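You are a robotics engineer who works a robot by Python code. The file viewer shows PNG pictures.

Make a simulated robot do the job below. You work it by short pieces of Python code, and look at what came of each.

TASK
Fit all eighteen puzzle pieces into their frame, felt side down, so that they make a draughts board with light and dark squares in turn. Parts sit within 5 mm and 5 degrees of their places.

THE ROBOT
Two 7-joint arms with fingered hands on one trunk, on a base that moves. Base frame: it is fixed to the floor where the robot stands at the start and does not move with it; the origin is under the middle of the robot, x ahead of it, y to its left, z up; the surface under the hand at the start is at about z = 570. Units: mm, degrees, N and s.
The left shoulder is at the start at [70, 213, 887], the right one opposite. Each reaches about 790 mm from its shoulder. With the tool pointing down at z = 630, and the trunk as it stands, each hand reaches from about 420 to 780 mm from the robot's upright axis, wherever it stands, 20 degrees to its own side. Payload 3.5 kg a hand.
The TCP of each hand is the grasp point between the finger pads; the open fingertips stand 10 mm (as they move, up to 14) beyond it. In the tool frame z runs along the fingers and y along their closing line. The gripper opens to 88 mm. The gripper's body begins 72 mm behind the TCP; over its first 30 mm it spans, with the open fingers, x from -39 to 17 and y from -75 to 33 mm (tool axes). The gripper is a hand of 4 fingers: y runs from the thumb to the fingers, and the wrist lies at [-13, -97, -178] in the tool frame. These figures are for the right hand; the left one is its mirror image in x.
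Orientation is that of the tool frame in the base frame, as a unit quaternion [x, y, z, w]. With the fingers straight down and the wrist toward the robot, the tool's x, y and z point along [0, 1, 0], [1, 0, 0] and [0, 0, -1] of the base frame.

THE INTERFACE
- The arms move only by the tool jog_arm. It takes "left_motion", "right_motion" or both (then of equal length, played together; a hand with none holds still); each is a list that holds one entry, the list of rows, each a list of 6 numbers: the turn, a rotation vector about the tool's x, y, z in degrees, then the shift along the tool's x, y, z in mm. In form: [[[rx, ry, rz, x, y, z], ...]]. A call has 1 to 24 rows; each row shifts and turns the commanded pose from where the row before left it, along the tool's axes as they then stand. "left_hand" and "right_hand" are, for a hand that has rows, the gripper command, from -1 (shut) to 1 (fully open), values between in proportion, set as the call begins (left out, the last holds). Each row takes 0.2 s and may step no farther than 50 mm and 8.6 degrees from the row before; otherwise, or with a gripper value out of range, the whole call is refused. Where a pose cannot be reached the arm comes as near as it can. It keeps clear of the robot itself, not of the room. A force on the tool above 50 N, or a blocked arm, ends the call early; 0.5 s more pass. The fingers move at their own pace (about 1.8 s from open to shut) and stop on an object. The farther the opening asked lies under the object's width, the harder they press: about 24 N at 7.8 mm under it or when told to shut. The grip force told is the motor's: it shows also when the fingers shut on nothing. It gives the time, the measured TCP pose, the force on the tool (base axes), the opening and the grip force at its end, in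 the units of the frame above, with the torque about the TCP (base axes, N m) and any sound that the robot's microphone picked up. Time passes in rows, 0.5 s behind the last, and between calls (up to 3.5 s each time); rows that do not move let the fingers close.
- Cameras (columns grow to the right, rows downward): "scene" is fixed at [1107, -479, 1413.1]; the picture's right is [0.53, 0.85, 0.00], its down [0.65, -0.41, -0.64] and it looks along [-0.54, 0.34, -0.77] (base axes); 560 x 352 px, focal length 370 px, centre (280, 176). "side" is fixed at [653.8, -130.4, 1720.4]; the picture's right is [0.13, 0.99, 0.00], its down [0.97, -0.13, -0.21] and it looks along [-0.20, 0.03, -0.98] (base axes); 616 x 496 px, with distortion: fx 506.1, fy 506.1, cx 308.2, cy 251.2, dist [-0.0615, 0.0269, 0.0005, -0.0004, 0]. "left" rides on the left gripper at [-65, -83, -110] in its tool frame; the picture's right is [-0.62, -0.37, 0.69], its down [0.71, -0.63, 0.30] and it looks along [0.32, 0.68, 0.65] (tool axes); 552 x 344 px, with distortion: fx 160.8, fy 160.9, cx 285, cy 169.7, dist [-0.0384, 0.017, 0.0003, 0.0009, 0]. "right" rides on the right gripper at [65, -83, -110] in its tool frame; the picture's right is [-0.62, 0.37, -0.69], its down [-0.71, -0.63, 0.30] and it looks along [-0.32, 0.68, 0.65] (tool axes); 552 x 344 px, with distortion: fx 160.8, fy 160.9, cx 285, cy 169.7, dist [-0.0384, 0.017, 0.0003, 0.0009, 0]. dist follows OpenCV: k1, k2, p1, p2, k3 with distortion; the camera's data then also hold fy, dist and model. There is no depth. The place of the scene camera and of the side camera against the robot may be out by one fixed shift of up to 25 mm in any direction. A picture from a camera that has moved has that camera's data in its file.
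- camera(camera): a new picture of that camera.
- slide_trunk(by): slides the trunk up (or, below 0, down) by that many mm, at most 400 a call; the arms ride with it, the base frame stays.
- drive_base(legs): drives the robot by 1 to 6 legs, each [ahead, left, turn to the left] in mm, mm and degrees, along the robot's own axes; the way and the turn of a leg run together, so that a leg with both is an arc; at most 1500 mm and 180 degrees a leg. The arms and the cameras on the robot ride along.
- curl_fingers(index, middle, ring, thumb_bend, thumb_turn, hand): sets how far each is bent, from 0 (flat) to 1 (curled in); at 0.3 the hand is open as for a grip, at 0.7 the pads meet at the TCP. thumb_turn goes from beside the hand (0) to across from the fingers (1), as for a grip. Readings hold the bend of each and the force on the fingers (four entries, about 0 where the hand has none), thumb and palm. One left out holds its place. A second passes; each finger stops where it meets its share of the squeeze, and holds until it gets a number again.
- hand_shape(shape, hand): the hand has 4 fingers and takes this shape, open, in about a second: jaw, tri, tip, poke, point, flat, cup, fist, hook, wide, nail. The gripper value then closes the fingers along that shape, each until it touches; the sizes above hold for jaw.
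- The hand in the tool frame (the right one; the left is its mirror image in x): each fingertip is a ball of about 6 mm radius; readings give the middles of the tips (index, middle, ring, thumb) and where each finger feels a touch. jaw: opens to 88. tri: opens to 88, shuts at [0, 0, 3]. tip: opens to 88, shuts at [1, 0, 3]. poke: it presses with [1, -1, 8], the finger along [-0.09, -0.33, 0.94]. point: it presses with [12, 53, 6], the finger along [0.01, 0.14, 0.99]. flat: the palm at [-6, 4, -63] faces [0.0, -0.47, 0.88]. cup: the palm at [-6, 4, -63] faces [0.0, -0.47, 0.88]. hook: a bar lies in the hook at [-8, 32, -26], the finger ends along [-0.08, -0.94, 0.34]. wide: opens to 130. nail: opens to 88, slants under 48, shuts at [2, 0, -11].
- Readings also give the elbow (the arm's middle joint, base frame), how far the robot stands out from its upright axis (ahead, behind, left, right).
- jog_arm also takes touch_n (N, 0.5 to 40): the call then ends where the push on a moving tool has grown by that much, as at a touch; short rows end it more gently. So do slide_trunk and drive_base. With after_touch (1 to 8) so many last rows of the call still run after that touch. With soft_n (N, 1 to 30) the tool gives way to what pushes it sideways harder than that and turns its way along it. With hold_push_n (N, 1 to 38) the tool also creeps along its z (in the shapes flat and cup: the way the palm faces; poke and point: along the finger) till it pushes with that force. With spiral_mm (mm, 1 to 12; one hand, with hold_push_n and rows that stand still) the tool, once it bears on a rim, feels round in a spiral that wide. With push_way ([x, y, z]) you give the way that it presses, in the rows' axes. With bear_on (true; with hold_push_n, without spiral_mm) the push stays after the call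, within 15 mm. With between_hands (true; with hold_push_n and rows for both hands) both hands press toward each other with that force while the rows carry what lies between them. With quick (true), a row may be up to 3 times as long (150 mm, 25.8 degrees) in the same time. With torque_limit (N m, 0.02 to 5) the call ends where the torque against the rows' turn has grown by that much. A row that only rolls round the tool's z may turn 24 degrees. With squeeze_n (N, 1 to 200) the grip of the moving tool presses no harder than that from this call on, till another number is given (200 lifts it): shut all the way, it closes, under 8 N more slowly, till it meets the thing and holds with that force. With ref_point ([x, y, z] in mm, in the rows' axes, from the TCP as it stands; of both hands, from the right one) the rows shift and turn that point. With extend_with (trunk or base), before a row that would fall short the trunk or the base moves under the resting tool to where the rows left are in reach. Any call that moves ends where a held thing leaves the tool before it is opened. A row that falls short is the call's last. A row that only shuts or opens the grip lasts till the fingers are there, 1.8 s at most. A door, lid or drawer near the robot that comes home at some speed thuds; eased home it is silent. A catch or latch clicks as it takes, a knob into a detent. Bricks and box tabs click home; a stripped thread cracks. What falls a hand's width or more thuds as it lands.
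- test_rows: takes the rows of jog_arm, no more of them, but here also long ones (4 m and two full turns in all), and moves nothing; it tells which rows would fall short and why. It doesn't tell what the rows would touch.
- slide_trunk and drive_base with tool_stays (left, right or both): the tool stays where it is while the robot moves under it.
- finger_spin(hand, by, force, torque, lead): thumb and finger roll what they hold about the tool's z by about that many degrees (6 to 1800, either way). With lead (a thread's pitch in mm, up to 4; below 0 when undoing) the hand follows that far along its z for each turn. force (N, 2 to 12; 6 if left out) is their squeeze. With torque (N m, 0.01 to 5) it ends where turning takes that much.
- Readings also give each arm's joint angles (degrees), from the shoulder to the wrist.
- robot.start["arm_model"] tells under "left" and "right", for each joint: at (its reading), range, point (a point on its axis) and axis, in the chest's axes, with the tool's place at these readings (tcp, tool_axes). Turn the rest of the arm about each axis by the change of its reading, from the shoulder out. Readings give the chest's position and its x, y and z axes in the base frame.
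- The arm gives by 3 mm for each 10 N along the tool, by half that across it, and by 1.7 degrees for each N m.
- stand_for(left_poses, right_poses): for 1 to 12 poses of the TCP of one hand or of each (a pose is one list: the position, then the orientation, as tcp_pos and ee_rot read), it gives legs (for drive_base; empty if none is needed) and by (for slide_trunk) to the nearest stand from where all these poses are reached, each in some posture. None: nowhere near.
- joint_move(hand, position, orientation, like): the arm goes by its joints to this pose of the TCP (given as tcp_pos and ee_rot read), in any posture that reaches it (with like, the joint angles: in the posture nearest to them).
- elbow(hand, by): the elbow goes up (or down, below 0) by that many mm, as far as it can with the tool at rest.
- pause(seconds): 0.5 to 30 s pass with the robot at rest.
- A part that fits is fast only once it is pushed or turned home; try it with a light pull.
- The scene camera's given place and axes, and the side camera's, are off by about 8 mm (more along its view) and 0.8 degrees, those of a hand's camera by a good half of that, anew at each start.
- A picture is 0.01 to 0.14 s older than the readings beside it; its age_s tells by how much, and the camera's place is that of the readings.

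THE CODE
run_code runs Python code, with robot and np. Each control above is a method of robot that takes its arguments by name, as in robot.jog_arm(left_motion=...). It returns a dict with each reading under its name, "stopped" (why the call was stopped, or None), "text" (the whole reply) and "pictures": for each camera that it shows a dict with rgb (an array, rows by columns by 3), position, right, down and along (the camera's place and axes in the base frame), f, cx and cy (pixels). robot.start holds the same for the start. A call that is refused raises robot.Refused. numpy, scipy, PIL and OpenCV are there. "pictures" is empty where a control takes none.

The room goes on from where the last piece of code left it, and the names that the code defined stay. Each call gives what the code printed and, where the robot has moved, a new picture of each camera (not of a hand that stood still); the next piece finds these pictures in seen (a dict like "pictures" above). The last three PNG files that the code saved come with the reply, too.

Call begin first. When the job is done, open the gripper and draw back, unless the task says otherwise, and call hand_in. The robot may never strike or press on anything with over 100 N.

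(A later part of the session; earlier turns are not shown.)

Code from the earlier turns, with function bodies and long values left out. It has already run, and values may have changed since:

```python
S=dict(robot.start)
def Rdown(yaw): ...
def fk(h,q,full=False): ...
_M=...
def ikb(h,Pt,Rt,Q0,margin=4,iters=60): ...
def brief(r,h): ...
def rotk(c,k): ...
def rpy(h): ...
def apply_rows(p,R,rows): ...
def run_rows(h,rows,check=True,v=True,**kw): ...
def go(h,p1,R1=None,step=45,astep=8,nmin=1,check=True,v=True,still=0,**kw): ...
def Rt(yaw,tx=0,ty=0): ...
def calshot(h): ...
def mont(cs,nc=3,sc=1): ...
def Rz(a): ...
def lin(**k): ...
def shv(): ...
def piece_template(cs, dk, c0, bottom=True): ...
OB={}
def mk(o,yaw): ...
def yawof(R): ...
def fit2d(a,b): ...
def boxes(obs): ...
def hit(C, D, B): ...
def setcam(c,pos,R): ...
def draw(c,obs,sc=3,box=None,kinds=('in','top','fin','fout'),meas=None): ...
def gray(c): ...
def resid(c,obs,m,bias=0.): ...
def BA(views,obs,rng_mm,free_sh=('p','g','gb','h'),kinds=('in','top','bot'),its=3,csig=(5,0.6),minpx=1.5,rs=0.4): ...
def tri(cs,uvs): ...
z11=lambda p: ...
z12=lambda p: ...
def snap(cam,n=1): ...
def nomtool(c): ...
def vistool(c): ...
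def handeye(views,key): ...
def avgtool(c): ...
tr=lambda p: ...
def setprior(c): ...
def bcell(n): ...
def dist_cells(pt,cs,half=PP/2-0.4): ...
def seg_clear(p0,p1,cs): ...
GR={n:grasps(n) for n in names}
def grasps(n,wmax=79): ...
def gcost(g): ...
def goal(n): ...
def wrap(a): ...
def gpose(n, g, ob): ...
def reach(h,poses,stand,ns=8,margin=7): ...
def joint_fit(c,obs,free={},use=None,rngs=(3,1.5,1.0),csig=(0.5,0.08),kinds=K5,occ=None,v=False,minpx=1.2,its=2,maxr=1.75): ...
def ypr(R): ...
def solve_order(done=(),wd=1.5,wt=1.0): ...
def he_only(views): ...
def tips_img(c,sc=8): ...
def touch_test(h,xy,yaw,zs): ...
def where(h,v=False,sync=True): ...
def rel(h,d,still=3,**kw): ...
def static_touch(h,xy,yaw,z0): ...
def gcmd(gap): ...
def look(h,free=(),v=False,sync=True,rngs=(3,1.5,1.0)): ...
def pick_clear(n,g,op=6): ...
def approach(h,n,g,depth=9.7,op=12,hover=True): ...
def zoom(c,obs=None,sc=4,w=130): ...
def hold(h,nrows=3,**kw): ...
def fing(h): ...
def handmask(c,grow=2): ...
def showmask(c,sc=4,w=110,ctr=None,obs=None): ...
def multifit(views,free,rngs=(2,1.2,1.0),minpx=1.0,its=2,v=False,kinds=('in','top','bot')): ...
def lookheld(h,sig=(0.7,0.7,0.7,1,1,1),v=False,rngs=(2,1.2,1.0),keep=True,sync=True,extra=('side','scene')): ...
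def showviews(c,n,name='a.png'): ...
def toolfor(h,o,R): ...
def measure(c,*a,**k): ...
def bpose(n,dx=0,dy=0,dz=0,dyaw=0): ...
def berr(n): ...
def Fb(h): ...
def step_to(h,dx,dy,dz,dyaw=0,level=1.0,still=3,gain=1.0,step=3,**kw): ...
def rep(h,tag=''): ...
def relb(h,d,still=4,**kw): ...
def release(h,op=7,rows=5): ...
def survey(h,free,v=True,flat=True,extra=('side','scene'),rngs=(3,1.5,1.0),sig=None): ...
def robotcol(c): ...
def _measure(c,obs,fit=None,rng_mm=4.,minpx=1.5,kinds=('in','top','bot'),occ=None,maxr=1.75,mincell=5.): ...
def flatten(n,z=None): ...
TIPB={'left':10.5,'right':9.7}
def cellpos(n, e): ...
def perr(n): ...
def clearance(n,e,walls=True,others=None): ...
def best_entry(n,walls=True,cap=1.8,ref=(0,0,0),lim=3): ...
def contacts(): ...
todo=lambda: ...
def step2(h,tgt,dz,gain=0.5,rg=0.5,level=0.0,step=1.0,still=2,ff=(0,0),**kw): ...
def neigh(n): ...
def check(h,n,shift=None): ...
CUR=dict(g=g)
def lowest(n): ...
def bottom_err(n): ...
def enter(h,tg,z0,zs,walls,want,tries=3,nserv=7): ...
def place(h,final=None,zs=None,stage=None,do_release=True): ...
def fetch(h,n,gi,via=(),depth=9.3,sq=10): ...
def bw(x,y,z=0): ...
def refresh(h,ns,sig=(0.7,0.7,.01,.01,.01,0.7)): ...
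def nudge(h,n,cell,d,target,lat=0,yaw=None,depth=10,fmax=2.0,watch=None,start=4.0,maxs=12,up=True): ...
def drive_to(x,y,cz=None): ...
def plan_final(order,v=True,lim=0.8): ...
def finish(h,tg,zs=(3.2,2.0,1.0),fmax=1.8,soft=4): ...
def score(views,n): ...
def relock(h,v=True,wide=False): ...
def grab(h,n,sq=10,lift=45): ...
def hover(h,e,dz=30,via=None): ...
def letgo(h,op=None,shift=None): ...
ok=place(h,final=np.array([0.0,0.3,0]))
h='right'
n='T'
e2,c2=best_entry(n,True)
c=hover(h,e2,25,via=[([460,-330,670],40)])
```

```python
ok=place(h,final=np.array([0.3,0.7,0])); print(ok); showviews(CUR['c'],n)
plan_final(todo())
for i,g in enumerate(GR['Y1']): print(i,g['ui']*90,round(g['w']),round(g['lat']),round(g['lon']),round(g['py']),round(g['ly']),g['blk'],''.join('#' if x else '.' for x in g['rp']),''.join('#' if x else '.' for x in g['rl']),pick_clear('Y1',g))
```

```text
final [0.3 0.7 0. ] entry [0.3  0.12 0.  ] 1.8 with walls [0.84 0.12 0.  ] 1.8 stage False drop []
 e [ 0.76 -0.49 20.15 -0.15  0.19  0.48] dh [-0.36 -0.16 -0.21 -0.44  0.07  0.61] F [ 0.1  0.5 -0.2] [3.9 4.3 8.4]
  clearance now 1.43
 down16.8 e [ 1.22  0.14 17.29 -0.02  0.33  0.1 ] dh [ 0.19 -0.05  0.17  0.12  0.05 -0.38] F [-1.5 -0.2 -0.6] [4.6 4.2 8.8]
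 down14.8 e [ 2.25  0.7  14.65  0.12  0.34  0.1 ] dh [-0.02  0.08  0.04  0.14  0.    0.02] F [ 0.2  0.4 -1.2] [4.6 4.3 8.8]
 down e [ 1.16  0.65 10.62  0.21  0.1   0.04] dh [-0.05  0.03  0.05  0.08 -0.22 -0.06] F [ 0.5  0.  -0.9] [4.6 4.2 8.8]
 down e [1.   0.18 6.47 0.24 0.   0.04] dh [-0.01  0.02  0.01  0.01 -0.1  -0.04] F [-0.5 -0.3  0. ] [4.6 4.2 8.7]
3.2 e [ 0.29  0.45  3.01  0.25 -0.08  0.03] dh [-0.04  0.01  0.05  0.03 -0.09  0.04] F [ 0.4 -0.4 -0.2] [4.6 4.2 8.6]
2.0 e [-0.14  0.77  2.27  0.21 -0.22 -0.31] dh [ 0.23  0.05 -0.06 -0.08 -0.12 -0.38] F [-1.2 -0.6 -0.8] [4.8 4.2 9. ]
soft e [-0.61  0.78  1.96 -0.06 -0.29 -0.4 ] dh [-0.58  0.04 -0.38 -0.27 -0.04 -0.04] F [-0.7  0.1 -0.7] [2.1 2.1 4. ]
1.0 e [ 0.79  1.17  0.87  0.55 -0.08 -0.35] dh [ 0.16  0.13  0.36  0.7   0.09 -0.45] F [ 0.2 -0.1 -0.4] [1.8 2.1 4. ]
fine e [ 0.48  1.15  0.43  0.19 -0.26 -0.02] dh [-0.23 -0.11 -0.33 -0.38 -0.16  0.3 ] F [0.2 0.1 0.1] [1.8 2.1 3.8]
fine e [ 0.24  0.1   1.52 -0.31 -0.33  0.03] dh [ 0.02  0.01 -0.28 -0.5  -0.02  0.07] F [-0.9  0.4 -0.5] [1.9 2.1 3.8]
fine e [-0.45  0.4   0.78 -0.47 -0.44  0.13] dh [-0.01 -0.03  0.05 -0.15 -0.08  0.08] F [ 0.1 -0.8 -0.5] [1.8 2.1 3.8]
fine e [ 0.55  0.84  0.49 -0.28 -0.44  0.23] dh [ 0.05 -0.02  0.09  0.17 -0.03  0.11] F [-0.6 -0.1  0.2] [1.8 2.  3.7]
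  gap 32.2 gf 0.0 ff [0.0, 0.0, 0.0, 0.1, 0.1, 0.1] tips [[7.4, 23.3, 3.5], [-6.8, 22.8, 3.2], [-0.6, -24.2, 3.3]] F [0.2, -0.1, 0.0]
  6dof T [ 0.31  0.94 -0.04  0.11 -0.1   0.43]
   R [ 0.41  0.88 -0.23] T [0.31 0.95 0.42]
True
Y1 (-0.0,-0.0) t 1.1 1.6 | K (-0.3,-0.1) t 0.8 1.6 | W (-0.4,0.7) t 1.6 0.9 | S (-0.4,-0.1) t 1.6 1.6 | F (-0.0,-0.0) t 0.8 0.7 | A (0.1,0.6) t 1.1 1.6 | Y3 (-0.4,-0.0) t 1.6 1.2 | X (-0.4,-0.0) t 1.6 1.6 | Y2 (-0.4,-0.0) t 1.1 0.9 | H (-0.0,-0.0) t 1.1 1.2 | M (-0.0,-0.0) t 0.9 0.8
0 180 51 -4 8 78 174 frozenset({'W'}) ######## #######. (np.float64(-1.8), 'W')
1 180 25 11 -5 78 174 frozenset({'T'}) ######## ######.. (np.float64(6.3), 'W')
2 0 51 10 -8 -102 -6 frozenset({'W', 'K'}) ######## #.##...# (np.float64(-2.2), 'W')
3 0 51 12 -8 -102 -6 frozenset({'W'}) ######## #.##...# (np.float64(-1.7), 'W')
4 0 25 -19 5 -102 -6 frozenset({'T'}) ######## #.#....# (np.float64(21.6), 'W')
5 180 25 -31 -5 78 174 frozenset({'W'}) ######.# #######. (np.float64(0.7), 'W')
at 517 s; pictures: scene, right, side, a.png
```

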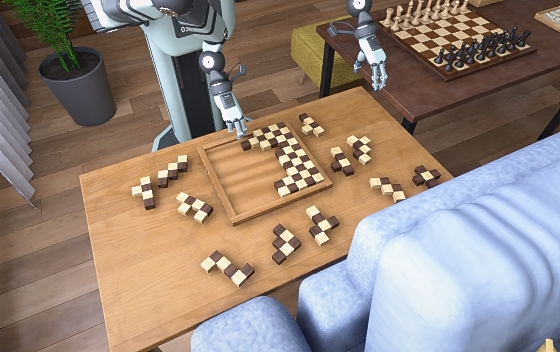

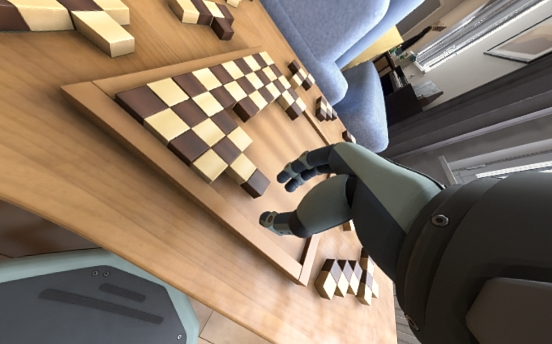

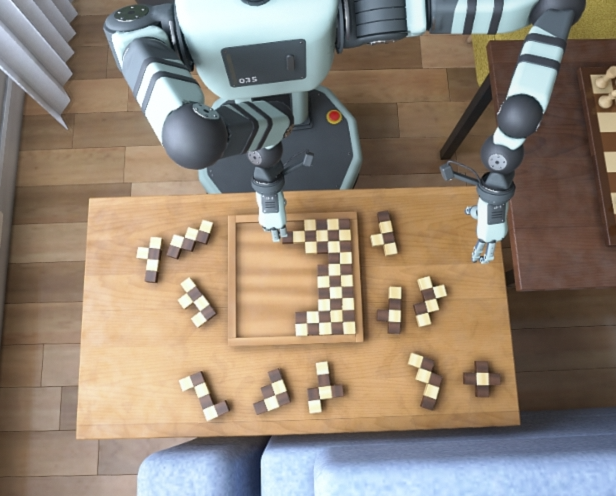

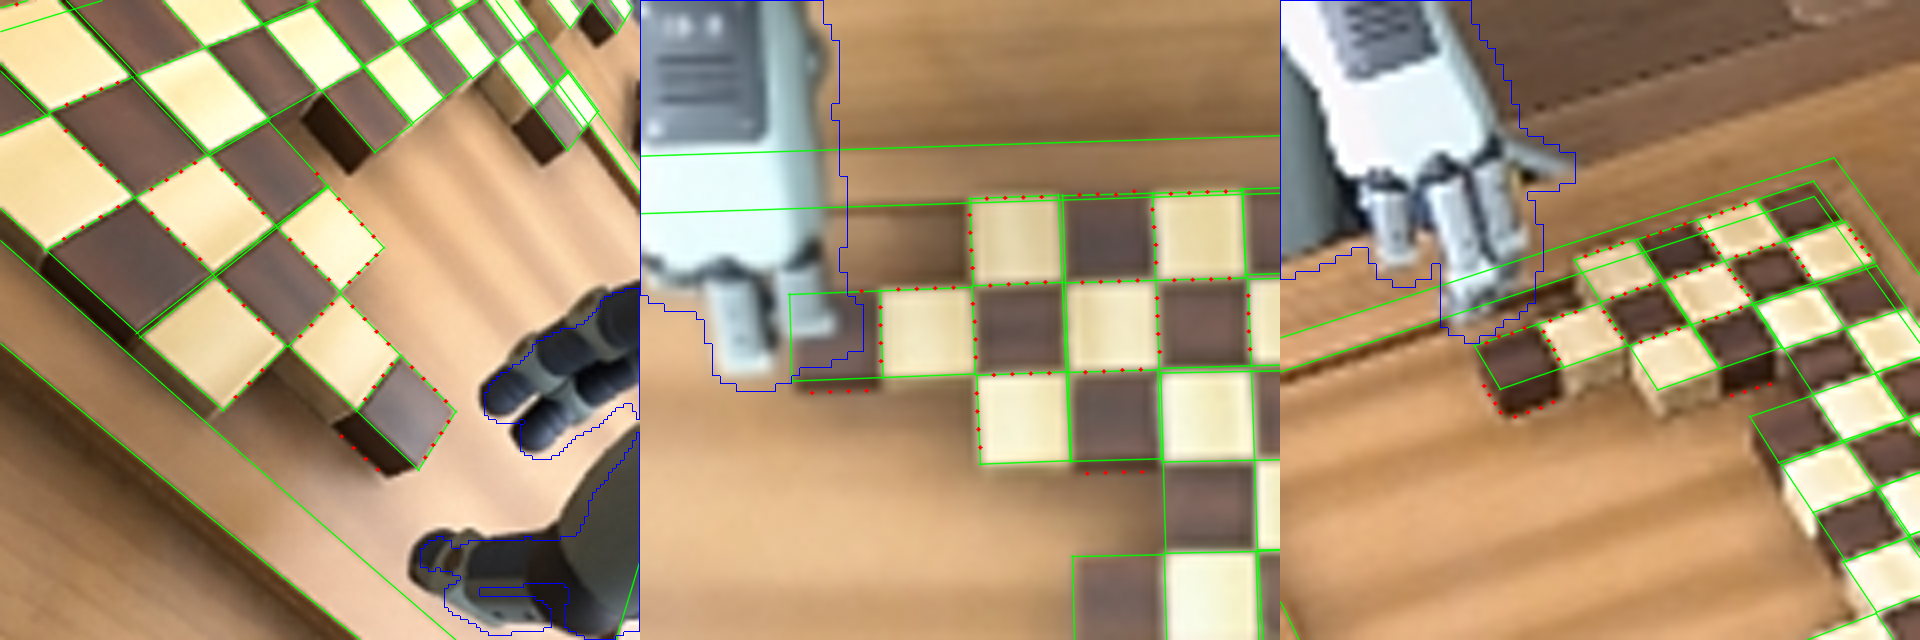

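```python
def approach(h,n,g,depth=9.7,op=12,hover=True,shift=0.):
    gap=min(g['w']+op,88)
    def gp():
        p,yw=gpose(n,g,OB[n]); return p+Rdown(yw)@[0,shift,0],yw
    print('clear',pick_clear(n,g,op/2-shift))
    p,yw=gp(); dz=TIPB[h]-depth
    if hover: go(h,p+[0,0,45],Rdown(yw),still=2,v=False,**{h+'_hand':gcmd(gap)})
    look(h,[n]); p,yw=gp()
    go(h,p+[0,0,TIPB[h]+6],Rdown(yw),step=15,still=2,v=False,**{h+'_hand':gcmd(gap)})
    c,(pt,R)=look(h,[n]); p,yw=gp(); print('above err',pt-p-[0,0,TIPB[h]+6],wrap(yawof(R@Rdown(0).T)-yw).round(2),'gap',S[h+'_finger_gap'])
    go(h,np.r_[pt[:2]+0.6*(p-pt)[:2],p[2]+TIPB[h]+1],Rdown(yw),step=5,still=2,v=False)
    c,(pt,R)=look(h,[n]); p,yw=gp()
    r=go(h,np.r_[pt[:2]+0.5*(p-pt)[:2],p[2]+dz],R,step=3,still=2,v=False,touch_n=4)
    if r['stopped']: print('STOP',r['stopped']); return c,False
    for i in range(3):
        c,(pt,R)=look(h,[n]); p,yw=gp(); e=p+[0,0,dz]-pt
        if np.abs(e[:2]).max()<0.9 and abs(e[2])<0.4: break
        go(h,pt+e*0.8,R,still=2,v=False,check=False)
    print('at err',-e,ypr(R@Rdown(yw).T),S[h+'_finger forces'])
    return c,True
def fetch(h,n,gi,via=(),depth=9.3,sq=10,**kw):
    g=GR[n][gi] if isinstance(gi,(int,np.integer)) else gi; CUR['g']=g
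    for p_,yw in via: go(h,p_,Rdown(yw),v=False)
    c,ok=approach(h,n,g,depth=depth,**kw); CUR['c']=c
    if not ok: raise RuntimeError('approach stopped')
    c=grab(h,n,sq); CUR['c']=c; print(S[h+'_joint angles']); return c
drive_to(0,-140,995)
n='Y1'; c=fetch(h,n,2,via=[([450,-330,680],-20),([420,-440,660],-70)],op=9,shift=1.8); showviews(c,n)
```

```text
chest [2.9, -139.1, 992.0] None
clear (np.float64(1.1), 'W')
above err [-0.26 -0.36  0.  ] -0.14 gap 61.5
at err [ 0.47 -0.19 -0.17] [-0.28  0.16  0.01] [0.0, 0.1, 0.0, 0.1, 0.0, 0.1]
  gap 46.0 gf 9.9 ff [4.6, 4.7, 0.1, 0.1, 9.2, 0.0] tips [[7.0, 26.7, 2.7], [-6.7, 27.1, 3.2], [-0.1, -31.2, 3.2]] F [-0.3, 0.4, 0.1]
  relock [34.6 34.6 22.4 34.5] d(tool) [ 0.26 -0.38 -0.4  -1.49 -0.63 -0.84] in hand [ 10.11 -10.12  -0.2 ] tilt [ 0.89 -1.22]
  gap 46.0 gf 10.1 ff [4.5, 4.8, 0.0, 0.0, 9.2, 0.0] tips [[7.0, 26.7, 2.7], [-6.7, 27.1, 3.2], [-0.1, -31.2, 3.2]] F [-0.2, -0.1, -0.8]
[108.6, 18.7, 26.7, 113.3, 67.9, -1.0, 95.1]
at 537 s; pictures: scene, right, left, side, a.png
```

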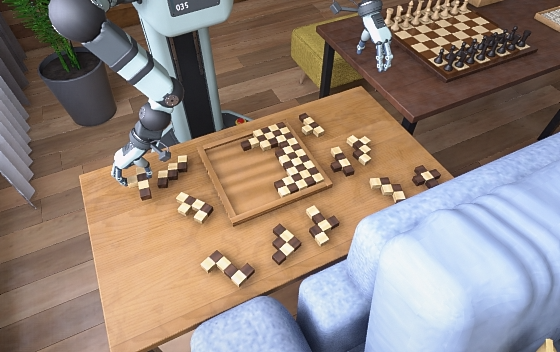

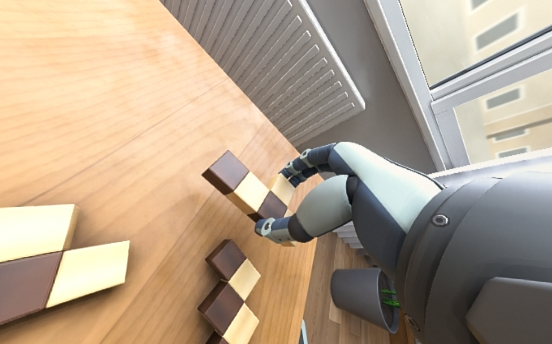

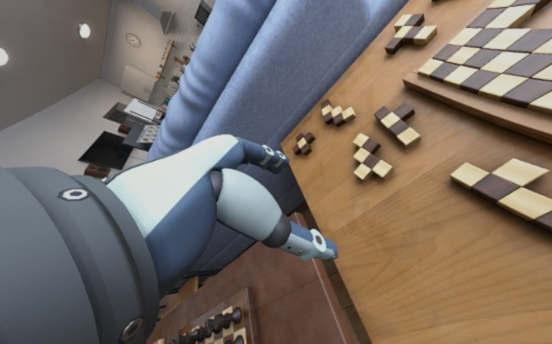

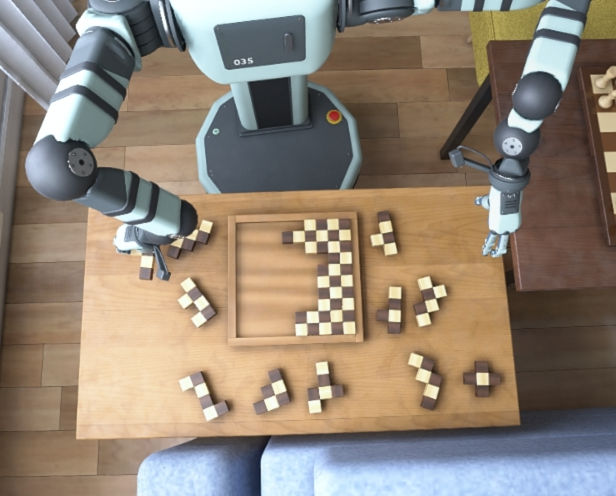

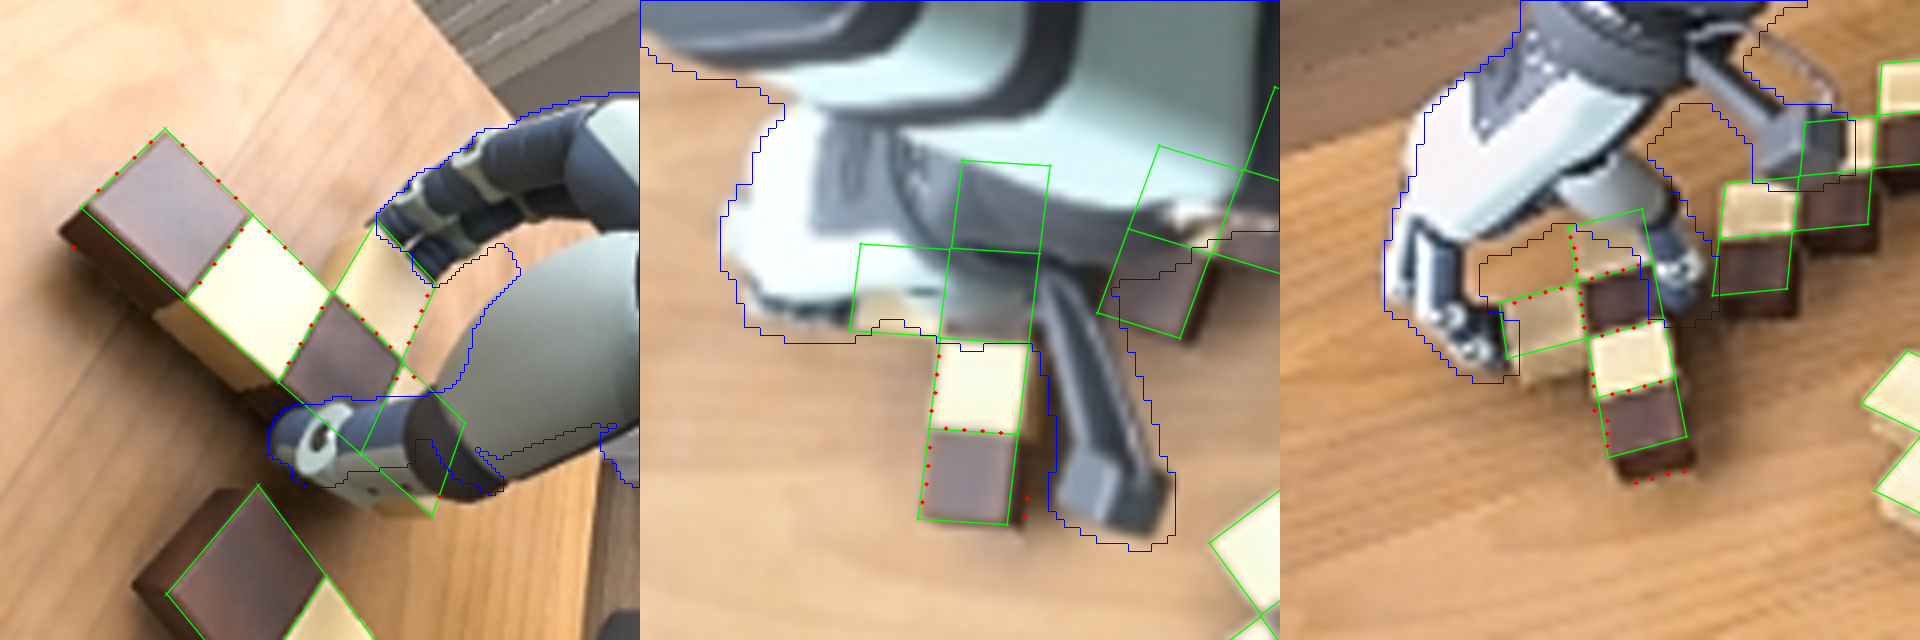

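```python
e1,c1=best_entry(n,False); e2,c2=best_entry(n,True); print(e1,c1,e2,c2)
c=hover(h,e2,25,via=[([450,-330,660],-45),([440,-200,660],-6)])
ok=place(h,final=np.array([-0.1,0.3,0]),stage=True); print(ok); showviews(CUR['c'],n)
```

```text
[-0.65 -0.27 -0.  ] 1.8000510501921791 [ 0.12 -0.28  0.02] 1.056019797391218
  relock [20.1 20.1  8.1 20.1] d(tool) [-0.17 -0.19 -0.38  1.62 -0.35  1.03] in hand [  9.94 -10.32  -0.57] tilt [ 1.66 -0.25]
[109.0, -17.8, 45.5, 124.8, 67.7, 32.1, 58.2]
hover e [ 0.83  0.39 24.43  0.58 -0.01  0.4 ] dh [ 0.05 -0.08 -0.11  0.59 -0.04  0.2 ] F [ 0.6  0.8 -1. ] [4.7 4.6 9.2]
final [-0.1  0.3  0. ] entry [-0.65 -0.27  0.  ] 1.8 with walls [ 0.1  -0.28  0.  ] 1.06 stage True drop []
 e [-0.37 -0.37 20.63  0.47 -0.03  0.32] dh [-0.04 -0.18 -0.    0.6   0.05  0.49] F [-0.   0.4  0.6] [4.8 4.6 9.4]
 servo e [-0.73 -0.32 19.49  0.81  0.17  0.18] dh [ 0.01 -0.15  0.14  0.35  0.15 -0.2 ] F [-0.5 -0.2 -0.8] [4.8 4.3 9.2]
  clearance now 1.66
 down16.8 e [-0.49 -1.02 16.83  0.53  0.14 -0.45] dh [ 0.1   0.47 -0.22 -0.28  0.02 -0.62] F [ 0.6 -0.4 -0.2] [4.6 4.9 9.3]
 down14.8 e [-0.91  0.22 14.78  0.07  0.1  -0.51] dh [-0.04 -0.23 -0.1  -0.46  0.01 -0.06] F [-0.7  0.5 -0.9] [4.7 5.1 9.7]
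 e [-0.9   0.23 11.7  -0.19  0.11 -0.51] dh [-0.   -0.03 -0.03 -0.24  0.05 -0.01] F [-0.5 -0.  -0.9] [4.7 5.1 9.7]
 servo e [-0.33 -0.93  9.31 -0.3   0.13 -0.43] dh [-0.02  0.06 -0.   -0.1   0.03  0.05] F [-0.1 -0.3  0.2] [4.8 5.1 9.7]
 servo e [ 0.26 -0.21  9.61 -0.47  0.16  0.06] dh [-0.   -0.07 -0.06 -0.13 -0.01  0.05] F [ 0.  -0.2 -0.5] [4.7 5.  9.8]
  clearance now 1.00
 down8.0 e [ 0.58 -0.45  8.93 -0.51  0.17  0.15] dh [ 0.01  0.01 -0.01 -0.04  0.01  0.06] F [-0.1 -0.5 -1. ] [4.7 5.  9.7]
 down6.0 e [ 0.53 -0.38  6.18 -0.5   0.24  0.25] dh [-0.08 -0.02  0.05  0.04  0.07  0.13] F [ 0.7  0.9 -0.9] [4.7 5.  9.6]
3.2 e [-0.3  -0.1   3.43 -0.63  0.34  0.31] dh [-0.02 -0.03  0.03 -0.14  0.11  0.06] F [-0.4 -0.9 -0.8] [4.7 5.1 9.6]
2.0 e [-0.19  1.    2.22 -0.74  0.32  0.27] dh [-0.01  0.08  0.02 -0.12 -0.02 -0.06] F [-1.   0.5 -1.4] [4.7 5.  9.6]
soft e [-0.16  1.31  1.84 -1.21  0.37 -0.17] dh [-0.    0.44 -0.38 -0.48  0.1  -0.49] F [ 0.6  0.3 -0.6] [1.9 2.2 4.1]
1.0 e [-0.58  0.5   1.12 -1.2   0.52 -0.11] dh [ 0.14 -0.11 -0.1   0.    0.07  0.07] F [0.4 0.6 2.8] [2.  2.1 6.2]
off e [-0.17 -0.09  1.35 -1.27  0.61 -0.06] dh [-0.05 -0.2  -0.05 -0.04  0.07  0.13] F [-0.1 -0.  -0.4] [1.9 2.1 3.9]
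fine e [-0.13  0.14  1.28 -1.34  0.61  0.08] dh [ 0.02  0.   -0.1  -0.06  0.11  0.1 ] F [-0.   0.4 -0.3] [2.1 1.9 3.9]
  gap 66.1 gf 0.1 ff [0.0, 0.0, 0.0, 0.0, 0.1, 0.0] tips [[8.1, 36.9, 4.2], [-6.9, 37.0, 3.7], [0.3, -38.9, 2.5]] F [0.9, 0.5, -0.1]
  6dof Y1 [-0.04  0.03  0.08 -0.26  0.66  0.47]
   T [0.3  0.96 0.21] Y1 [-0.09  0.02  0.55]
True
at 584 s; pictures: scene, right, side, a.png
```

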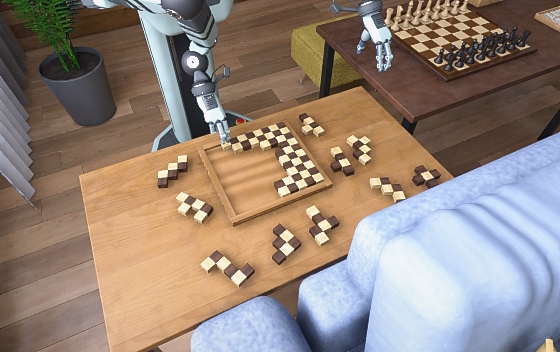

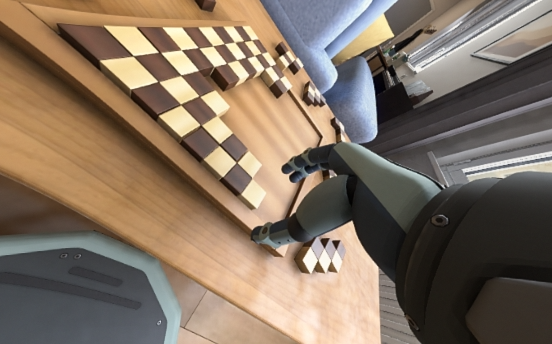

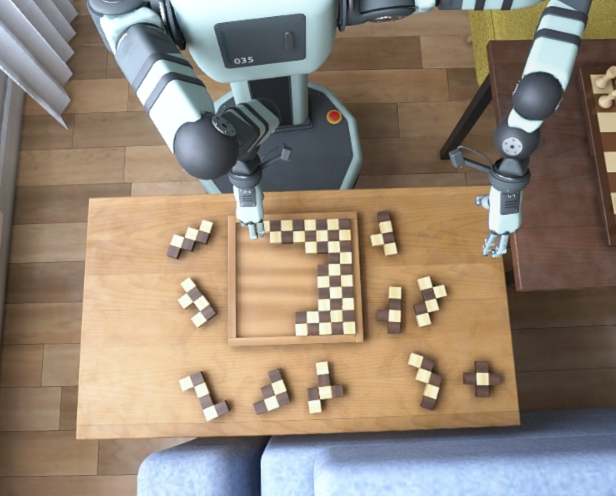

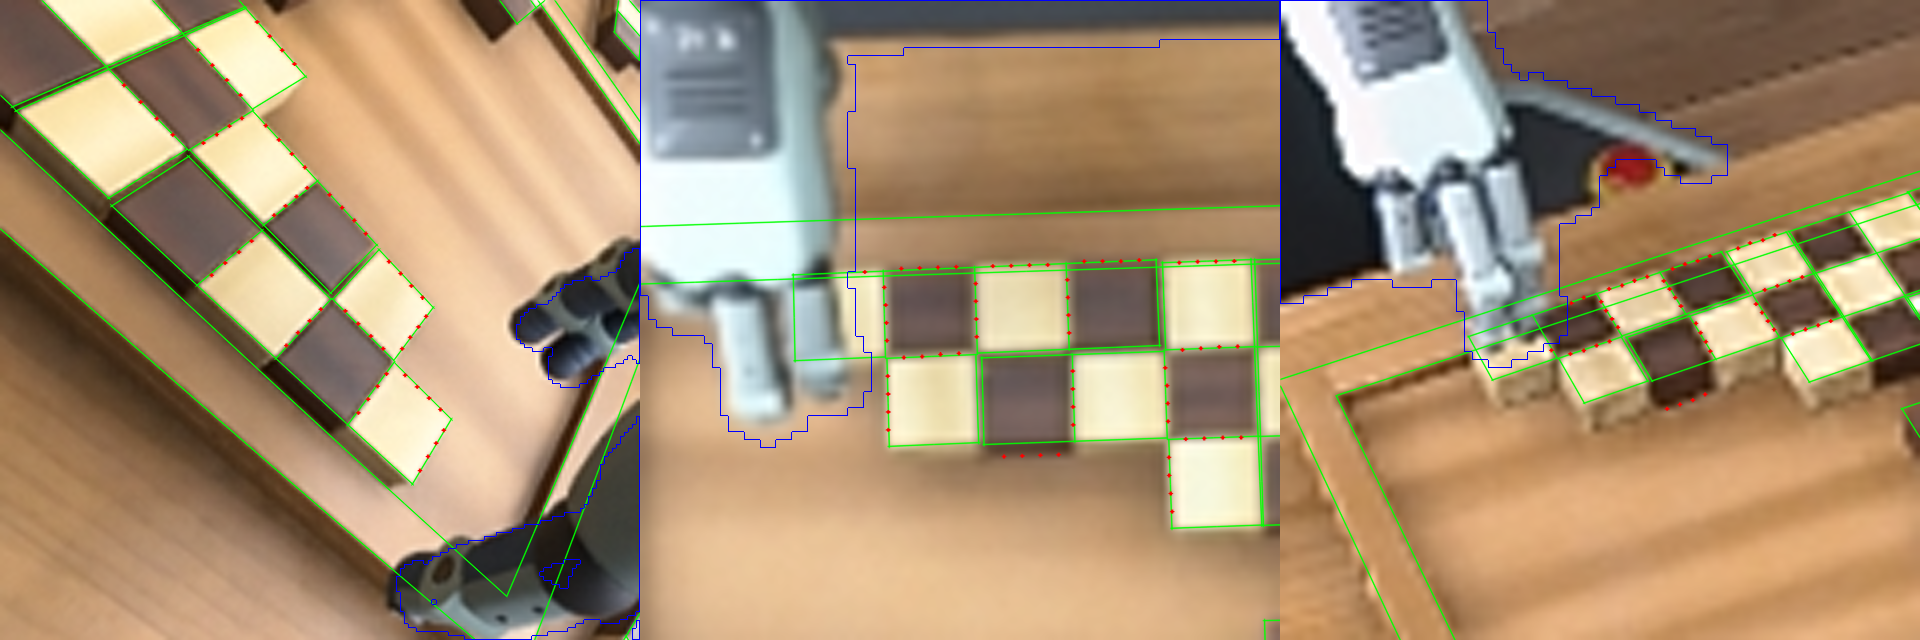

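```python
def natural(h,poses,stand,margin=6):
    # follow from a natural posture, as jogging would
    m=_M[h]; sg=1 if h=='left' else -1
    q0=np.array([109.3,15,25*sg,95,15*sg,12,-20*sg]); n=len(poses); Q=np.tile(q0,(n,1)); p0,R0=fk(h,q0); y0=yawof(R0@Rdown(0).T)
    Pt=np.array([p for p,y in poses])-np.array(stand)-[2.8,-1.9,0]; Y=np.array([y for p,y in poses])
    for t in np.linspace(0.125,1,8):
        Q,ok,pt=ikb(h,p0+(Pt-p0)*t,np.array([Rdown(y0+(y-y0)*t) for y in Y]),Q,margin,12)
    return ok&(Q[:,3]>22),Q
ST=[(bx,by,cz) for bx in (-40,30,100) for by in (0,-120,-240) for cz in (920,990)]
def table(n,gis,hands=('right','left'),ob=None):
    for h in hands:
        ps=[]
        for i in gis: ps+=[gpose(n,GR[n][i],ob or OB[n]),gpose(n,GR[n][i],goal(n))]
        rs=np.array([natural(h,ps,s_)[0] for s_ in ST])
        f=lambda r:' '.join(''.join('#' if x else '.' for x in r[k:k+6]) for k in (0,6,12))
        for j,i in enumerate(gis):
            g=GR[n][i]; print('%-3s %-5s g%-2d w%d lat%4.0f lon%4.0f pick %4.0f [%s] place %4.0f [%s] %s'%(n,h,i,g['w'],g['lat'],g['lon'],ps[2*j][1],f(rs[:,2*j]),ps[2*j+1][1],f(rs[:,2*j+1]),','.join(sorted(g['blk']))))
print('bx -40|30|100 ; by 0,0,-120,-120,-240,-240 ; cz 920,990')
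table('K',[11,9]); table('W',range(len(GR['W'])),('right',)); table('S',range(len(GR['S']))); table('F',range(4),('right',)); table('A',[0])
```

```text
bx -40|30|100 ; by 0,0,-120,-120,-240,-240 ; cz 920,990
K   right g11 w25 lat -25 lon  -9 pick   -0 [...... ##.... ####..] place  -96 [#..... ##.... ##....] F,S
K   right g9  w51 lat  22 lon -22 pick   -0 [...... #..... ####..] place  -96 [##.... ##.... ##....] S,T,W,Y1
K   left  g11 w25 lat -25 lon  -9 pick   -0 [...... ..#.## ######] place  -96 [###### ###### ######] F,S
K   left  g9  w51 lat  22 lon -22 pick   -0 [...... ....#. ..####] place  -96 [###### ###### ######] S,T,W,Y1
W   right g0  w51 lat -13 lon -13 pick -115 [###### ###### ######] place   -6 [###### .###.. ......] M,S,Y1
W   right g1  w51 lat -13 lon -13 pick   65 [###### ###### ##.#.#] place  174 [###### ###### .#####] Y3
W   right g2  w51 lat -11 lon -13 pick -115 [###### ###### ######] place   -6 [###### .###.. ......] M,Y1
W   right g3  w51 lat  26 lon -26 pick  -25 [###### ##.#.# .#....] place   84 [###### ###### ######] K,S,T,Y3
W   right g4  w51 lat  26 lon -26 pick  155 [###### ###### ######] place  -96 [####.. ####.. .###..] Y1
W   right g5  w51 lat  24 lon -26 pick  -25 [###### ##.#.# .#....] place   84 [###### ###### ######] K,T,Y3
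W   right g6  w51 lat  28 lon -26 pick  -25 [###### ##.#.# .#....] place   84 [###### ###### ######] K,S,Y3
S   right g0  w25 lat   0 lon   0 pick  106 [...... ...... ......] place   84 [###### ###### ######] F,K,M
S   right g1  w25 lat   0 lon   0 pick  -74 [...... ...... ####..] place  -96 [##.... ##.... ##....] F,K,M
S   right g2  w25 lat   7 lon   0 pick  -74 [...... #.#... ####..] place  -96 [##.... ##.... ##....] K,M
S   right g3  w25 lat  -7 lon   0 pick  -74 [...... ...... ####..] place  -96 [##.... ##.... ##....] F,M
S   right g4  w25 lat -15 lon   0 pick  106 [...... ...... ......] place   84 [###### ###### ######] K,M
S   right g5  w25 lat -21 lon -39 pick   16 [...... ..#.#. ######] place   -6 [###### ###### ####..] A,F
S   right g6  w25 lat -21 lon -39 pick -164 [...... ...... ......] place  174 [###... ####.. ######] K,M,W
S   right g7  w51 lat -33 lon  13 pick  106 [...... ...... ....#.] place   84 [###### ###### ######] K,M
S   right g8  w51 lat -33 lon  13 pick  -74 [...... ...... ####..] place  -96 [...... ##.... ##....] F,M
S   left  g0  w25 lat   0 lon   0 pick  106 [...... ...... ......] place   84 [...... ....#. ....#.] F,K,M
S   left  g1  w25 lat   0 lon   0 pick  -74 [...... ...... ......] place  -96 [###### ###### ######] F,K,M
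S   left  g2  w25 lat   7 lon   0 pick  -74 [...... ...... ....#.] place  -96 [###### ###### ######] K,M
S   left  g3  w25 lat  -7 lon   0 pick  -74 [...... ...... ......] place  -96 [###### ###### ######] F,M
S   left  g4  w25 lat -15 lon   0 pick  106 [...... ...... ......] place   84 [...... ....#. ....#.] K,M
S   left  g5  w25 lat -21 lon -39 pick   16 [...... ...... ......] place   -6 [###### ###### .#####] A,F
S   left  g6  w25 lat -21 lon -39 pick -164 [...... ...... ......] place  174 [....## ....## ..####] K,M,W
S   left  g7  w51 lat -33 lon  13 pick  106 [...... ...... ......] place   84 [...... ...... ......] K,M
S   left  g8  w51 lat -33 lon  13 pick  -74 [...... ...... ......] place  -96 [#.#### ###### ######] F,M
F   right g0  w25 lat   4 lon  -9 pick  120 [..#... ###### ######] place   84 [###### ###### ######] S,Z1
F   right g1  w25 lat   8 lon  -9 pick  120 [..#... ###### ######] place   84 [###### ###### ######] S,Z1,Z2
F   right g2  w51 lat -11 lon   4 pick  120 [..#... ###### ######] place   84 [###### ###### ######] S,Z1
F   right g3  w51 lat -16 lon   4 pick  120 [..#.## ###### ######] place   84 [###### ###### ######] Q,S,Z1
A   right g0  w51 lat   4 lon  -4 pick   13 [...... ####.. ######] place   -6 [###### ###### ######] H
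A   left  g0  w51 lat   4 lon  -4 pick   13 [...... ...... ....##] place   -6 [..#### ..#### ######] H
at 584 s; pictures: none, as the robot has not moved
```

```python
go('right',[430,-300,720],Rdown(-6),v=False); go('right',[440,-540,780],Rdown(0),v=False)
drive_to(95,-150,940)
h='left'; n='K'; c=fetch(h,n,11,via=[([640,50,700],0)]); showviews(c,n)
plan_final(todo()); e2,c2=best_entry(n,True); print(e2,c2)
c=hover(h,e2,25,via=[([580,-100,670],-50)]); showviews(c,n,'b.png')
```

```text
base [95.5, -152.6, -0.1] None
chest [97.0, -151.6, 939.6] None
clear (np.float64(83.7), 'A')
above err [0.58 0.51 0.31] -0.01 gap 37.6
at err [ 0.03 -0.09 -0.33] [-0.03 -0.16 -0.34] [0.0, 0.0, 0.0, 0.0, 0.0, 0.0]
  gap 21.2 gf 10.2 ff [5.0, 4.4, 0.1, 0.0, 9.4, 0.0] tips [[-7.0, 15.7, 2.8], [6.9, 14.8, 2.6], [-0.4, -17.8, 2.1]] F [0.0, 0.0, 0.1]
  relock [62.7 62.7 62.7 62.7] d(tool) [ 0.06 -0.69  1.02  0.4   1.91 -0.45] in hand [-25.19  -9.38   2.02] tilt [0.3  1.92]
  gap 21.2 gf 10.2 ff [4.7, 4.5, 0.0, 0.0, 9.4, 0.1] tips [[-7.0, 15.7, 2.8], [6.9, 14.8, 2.6], [-0.4, -17.8, 2.1]] F [-0.9, 1.0, -0.2]
[102.4, 7.3, 48.7, 73.5, 40.9, 12.4, -20.2]
K (-0.3,-0.1) t 0.9 1.6 | W (-0.3,0.6) t 1.6 0.8 | S (-0.3,-0.1) t 1.6 1.6 | F (-0.0,-0.0) t 0.8 0.7 | A (0.1,0.6) t 1.1 1.6 | Y3 (-0.3,-0.0) t 1.6 1.2 | X (-0.4,-0.0) t 1.6 1.6 | Y2 (-0.4,-0.0) t 1.1 0.9 | H (-0.0,-0.0) t 1.1 1.2 | M (-0.0,-0.0) t 0.8 0.8
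[ 0.54 -0.96  0.07] 0.9368407836334545
  relock [18.3 18.3 18.  18.7] d(tool) [ 0.59 -1.37 -0.1  -1.04  0.2   0.92] in hand [-24.59 -10.74   1.92] tilt [-0.17 -0.86]
[114.9, 24.1, 39.0, 119.4, 7.8, -9.8, -95.5]
hover e [-0.66 -2.75 25.01 -0.12  0.63  1.19] dh [-0.95 -0.9  -0.01 -0.    0.45  1.05] F [-0.8 -0.1 -0.9] [5.1 4.3 9.2]
at 612 s; pictures: scene, right, left, side, a.png, b.png
```

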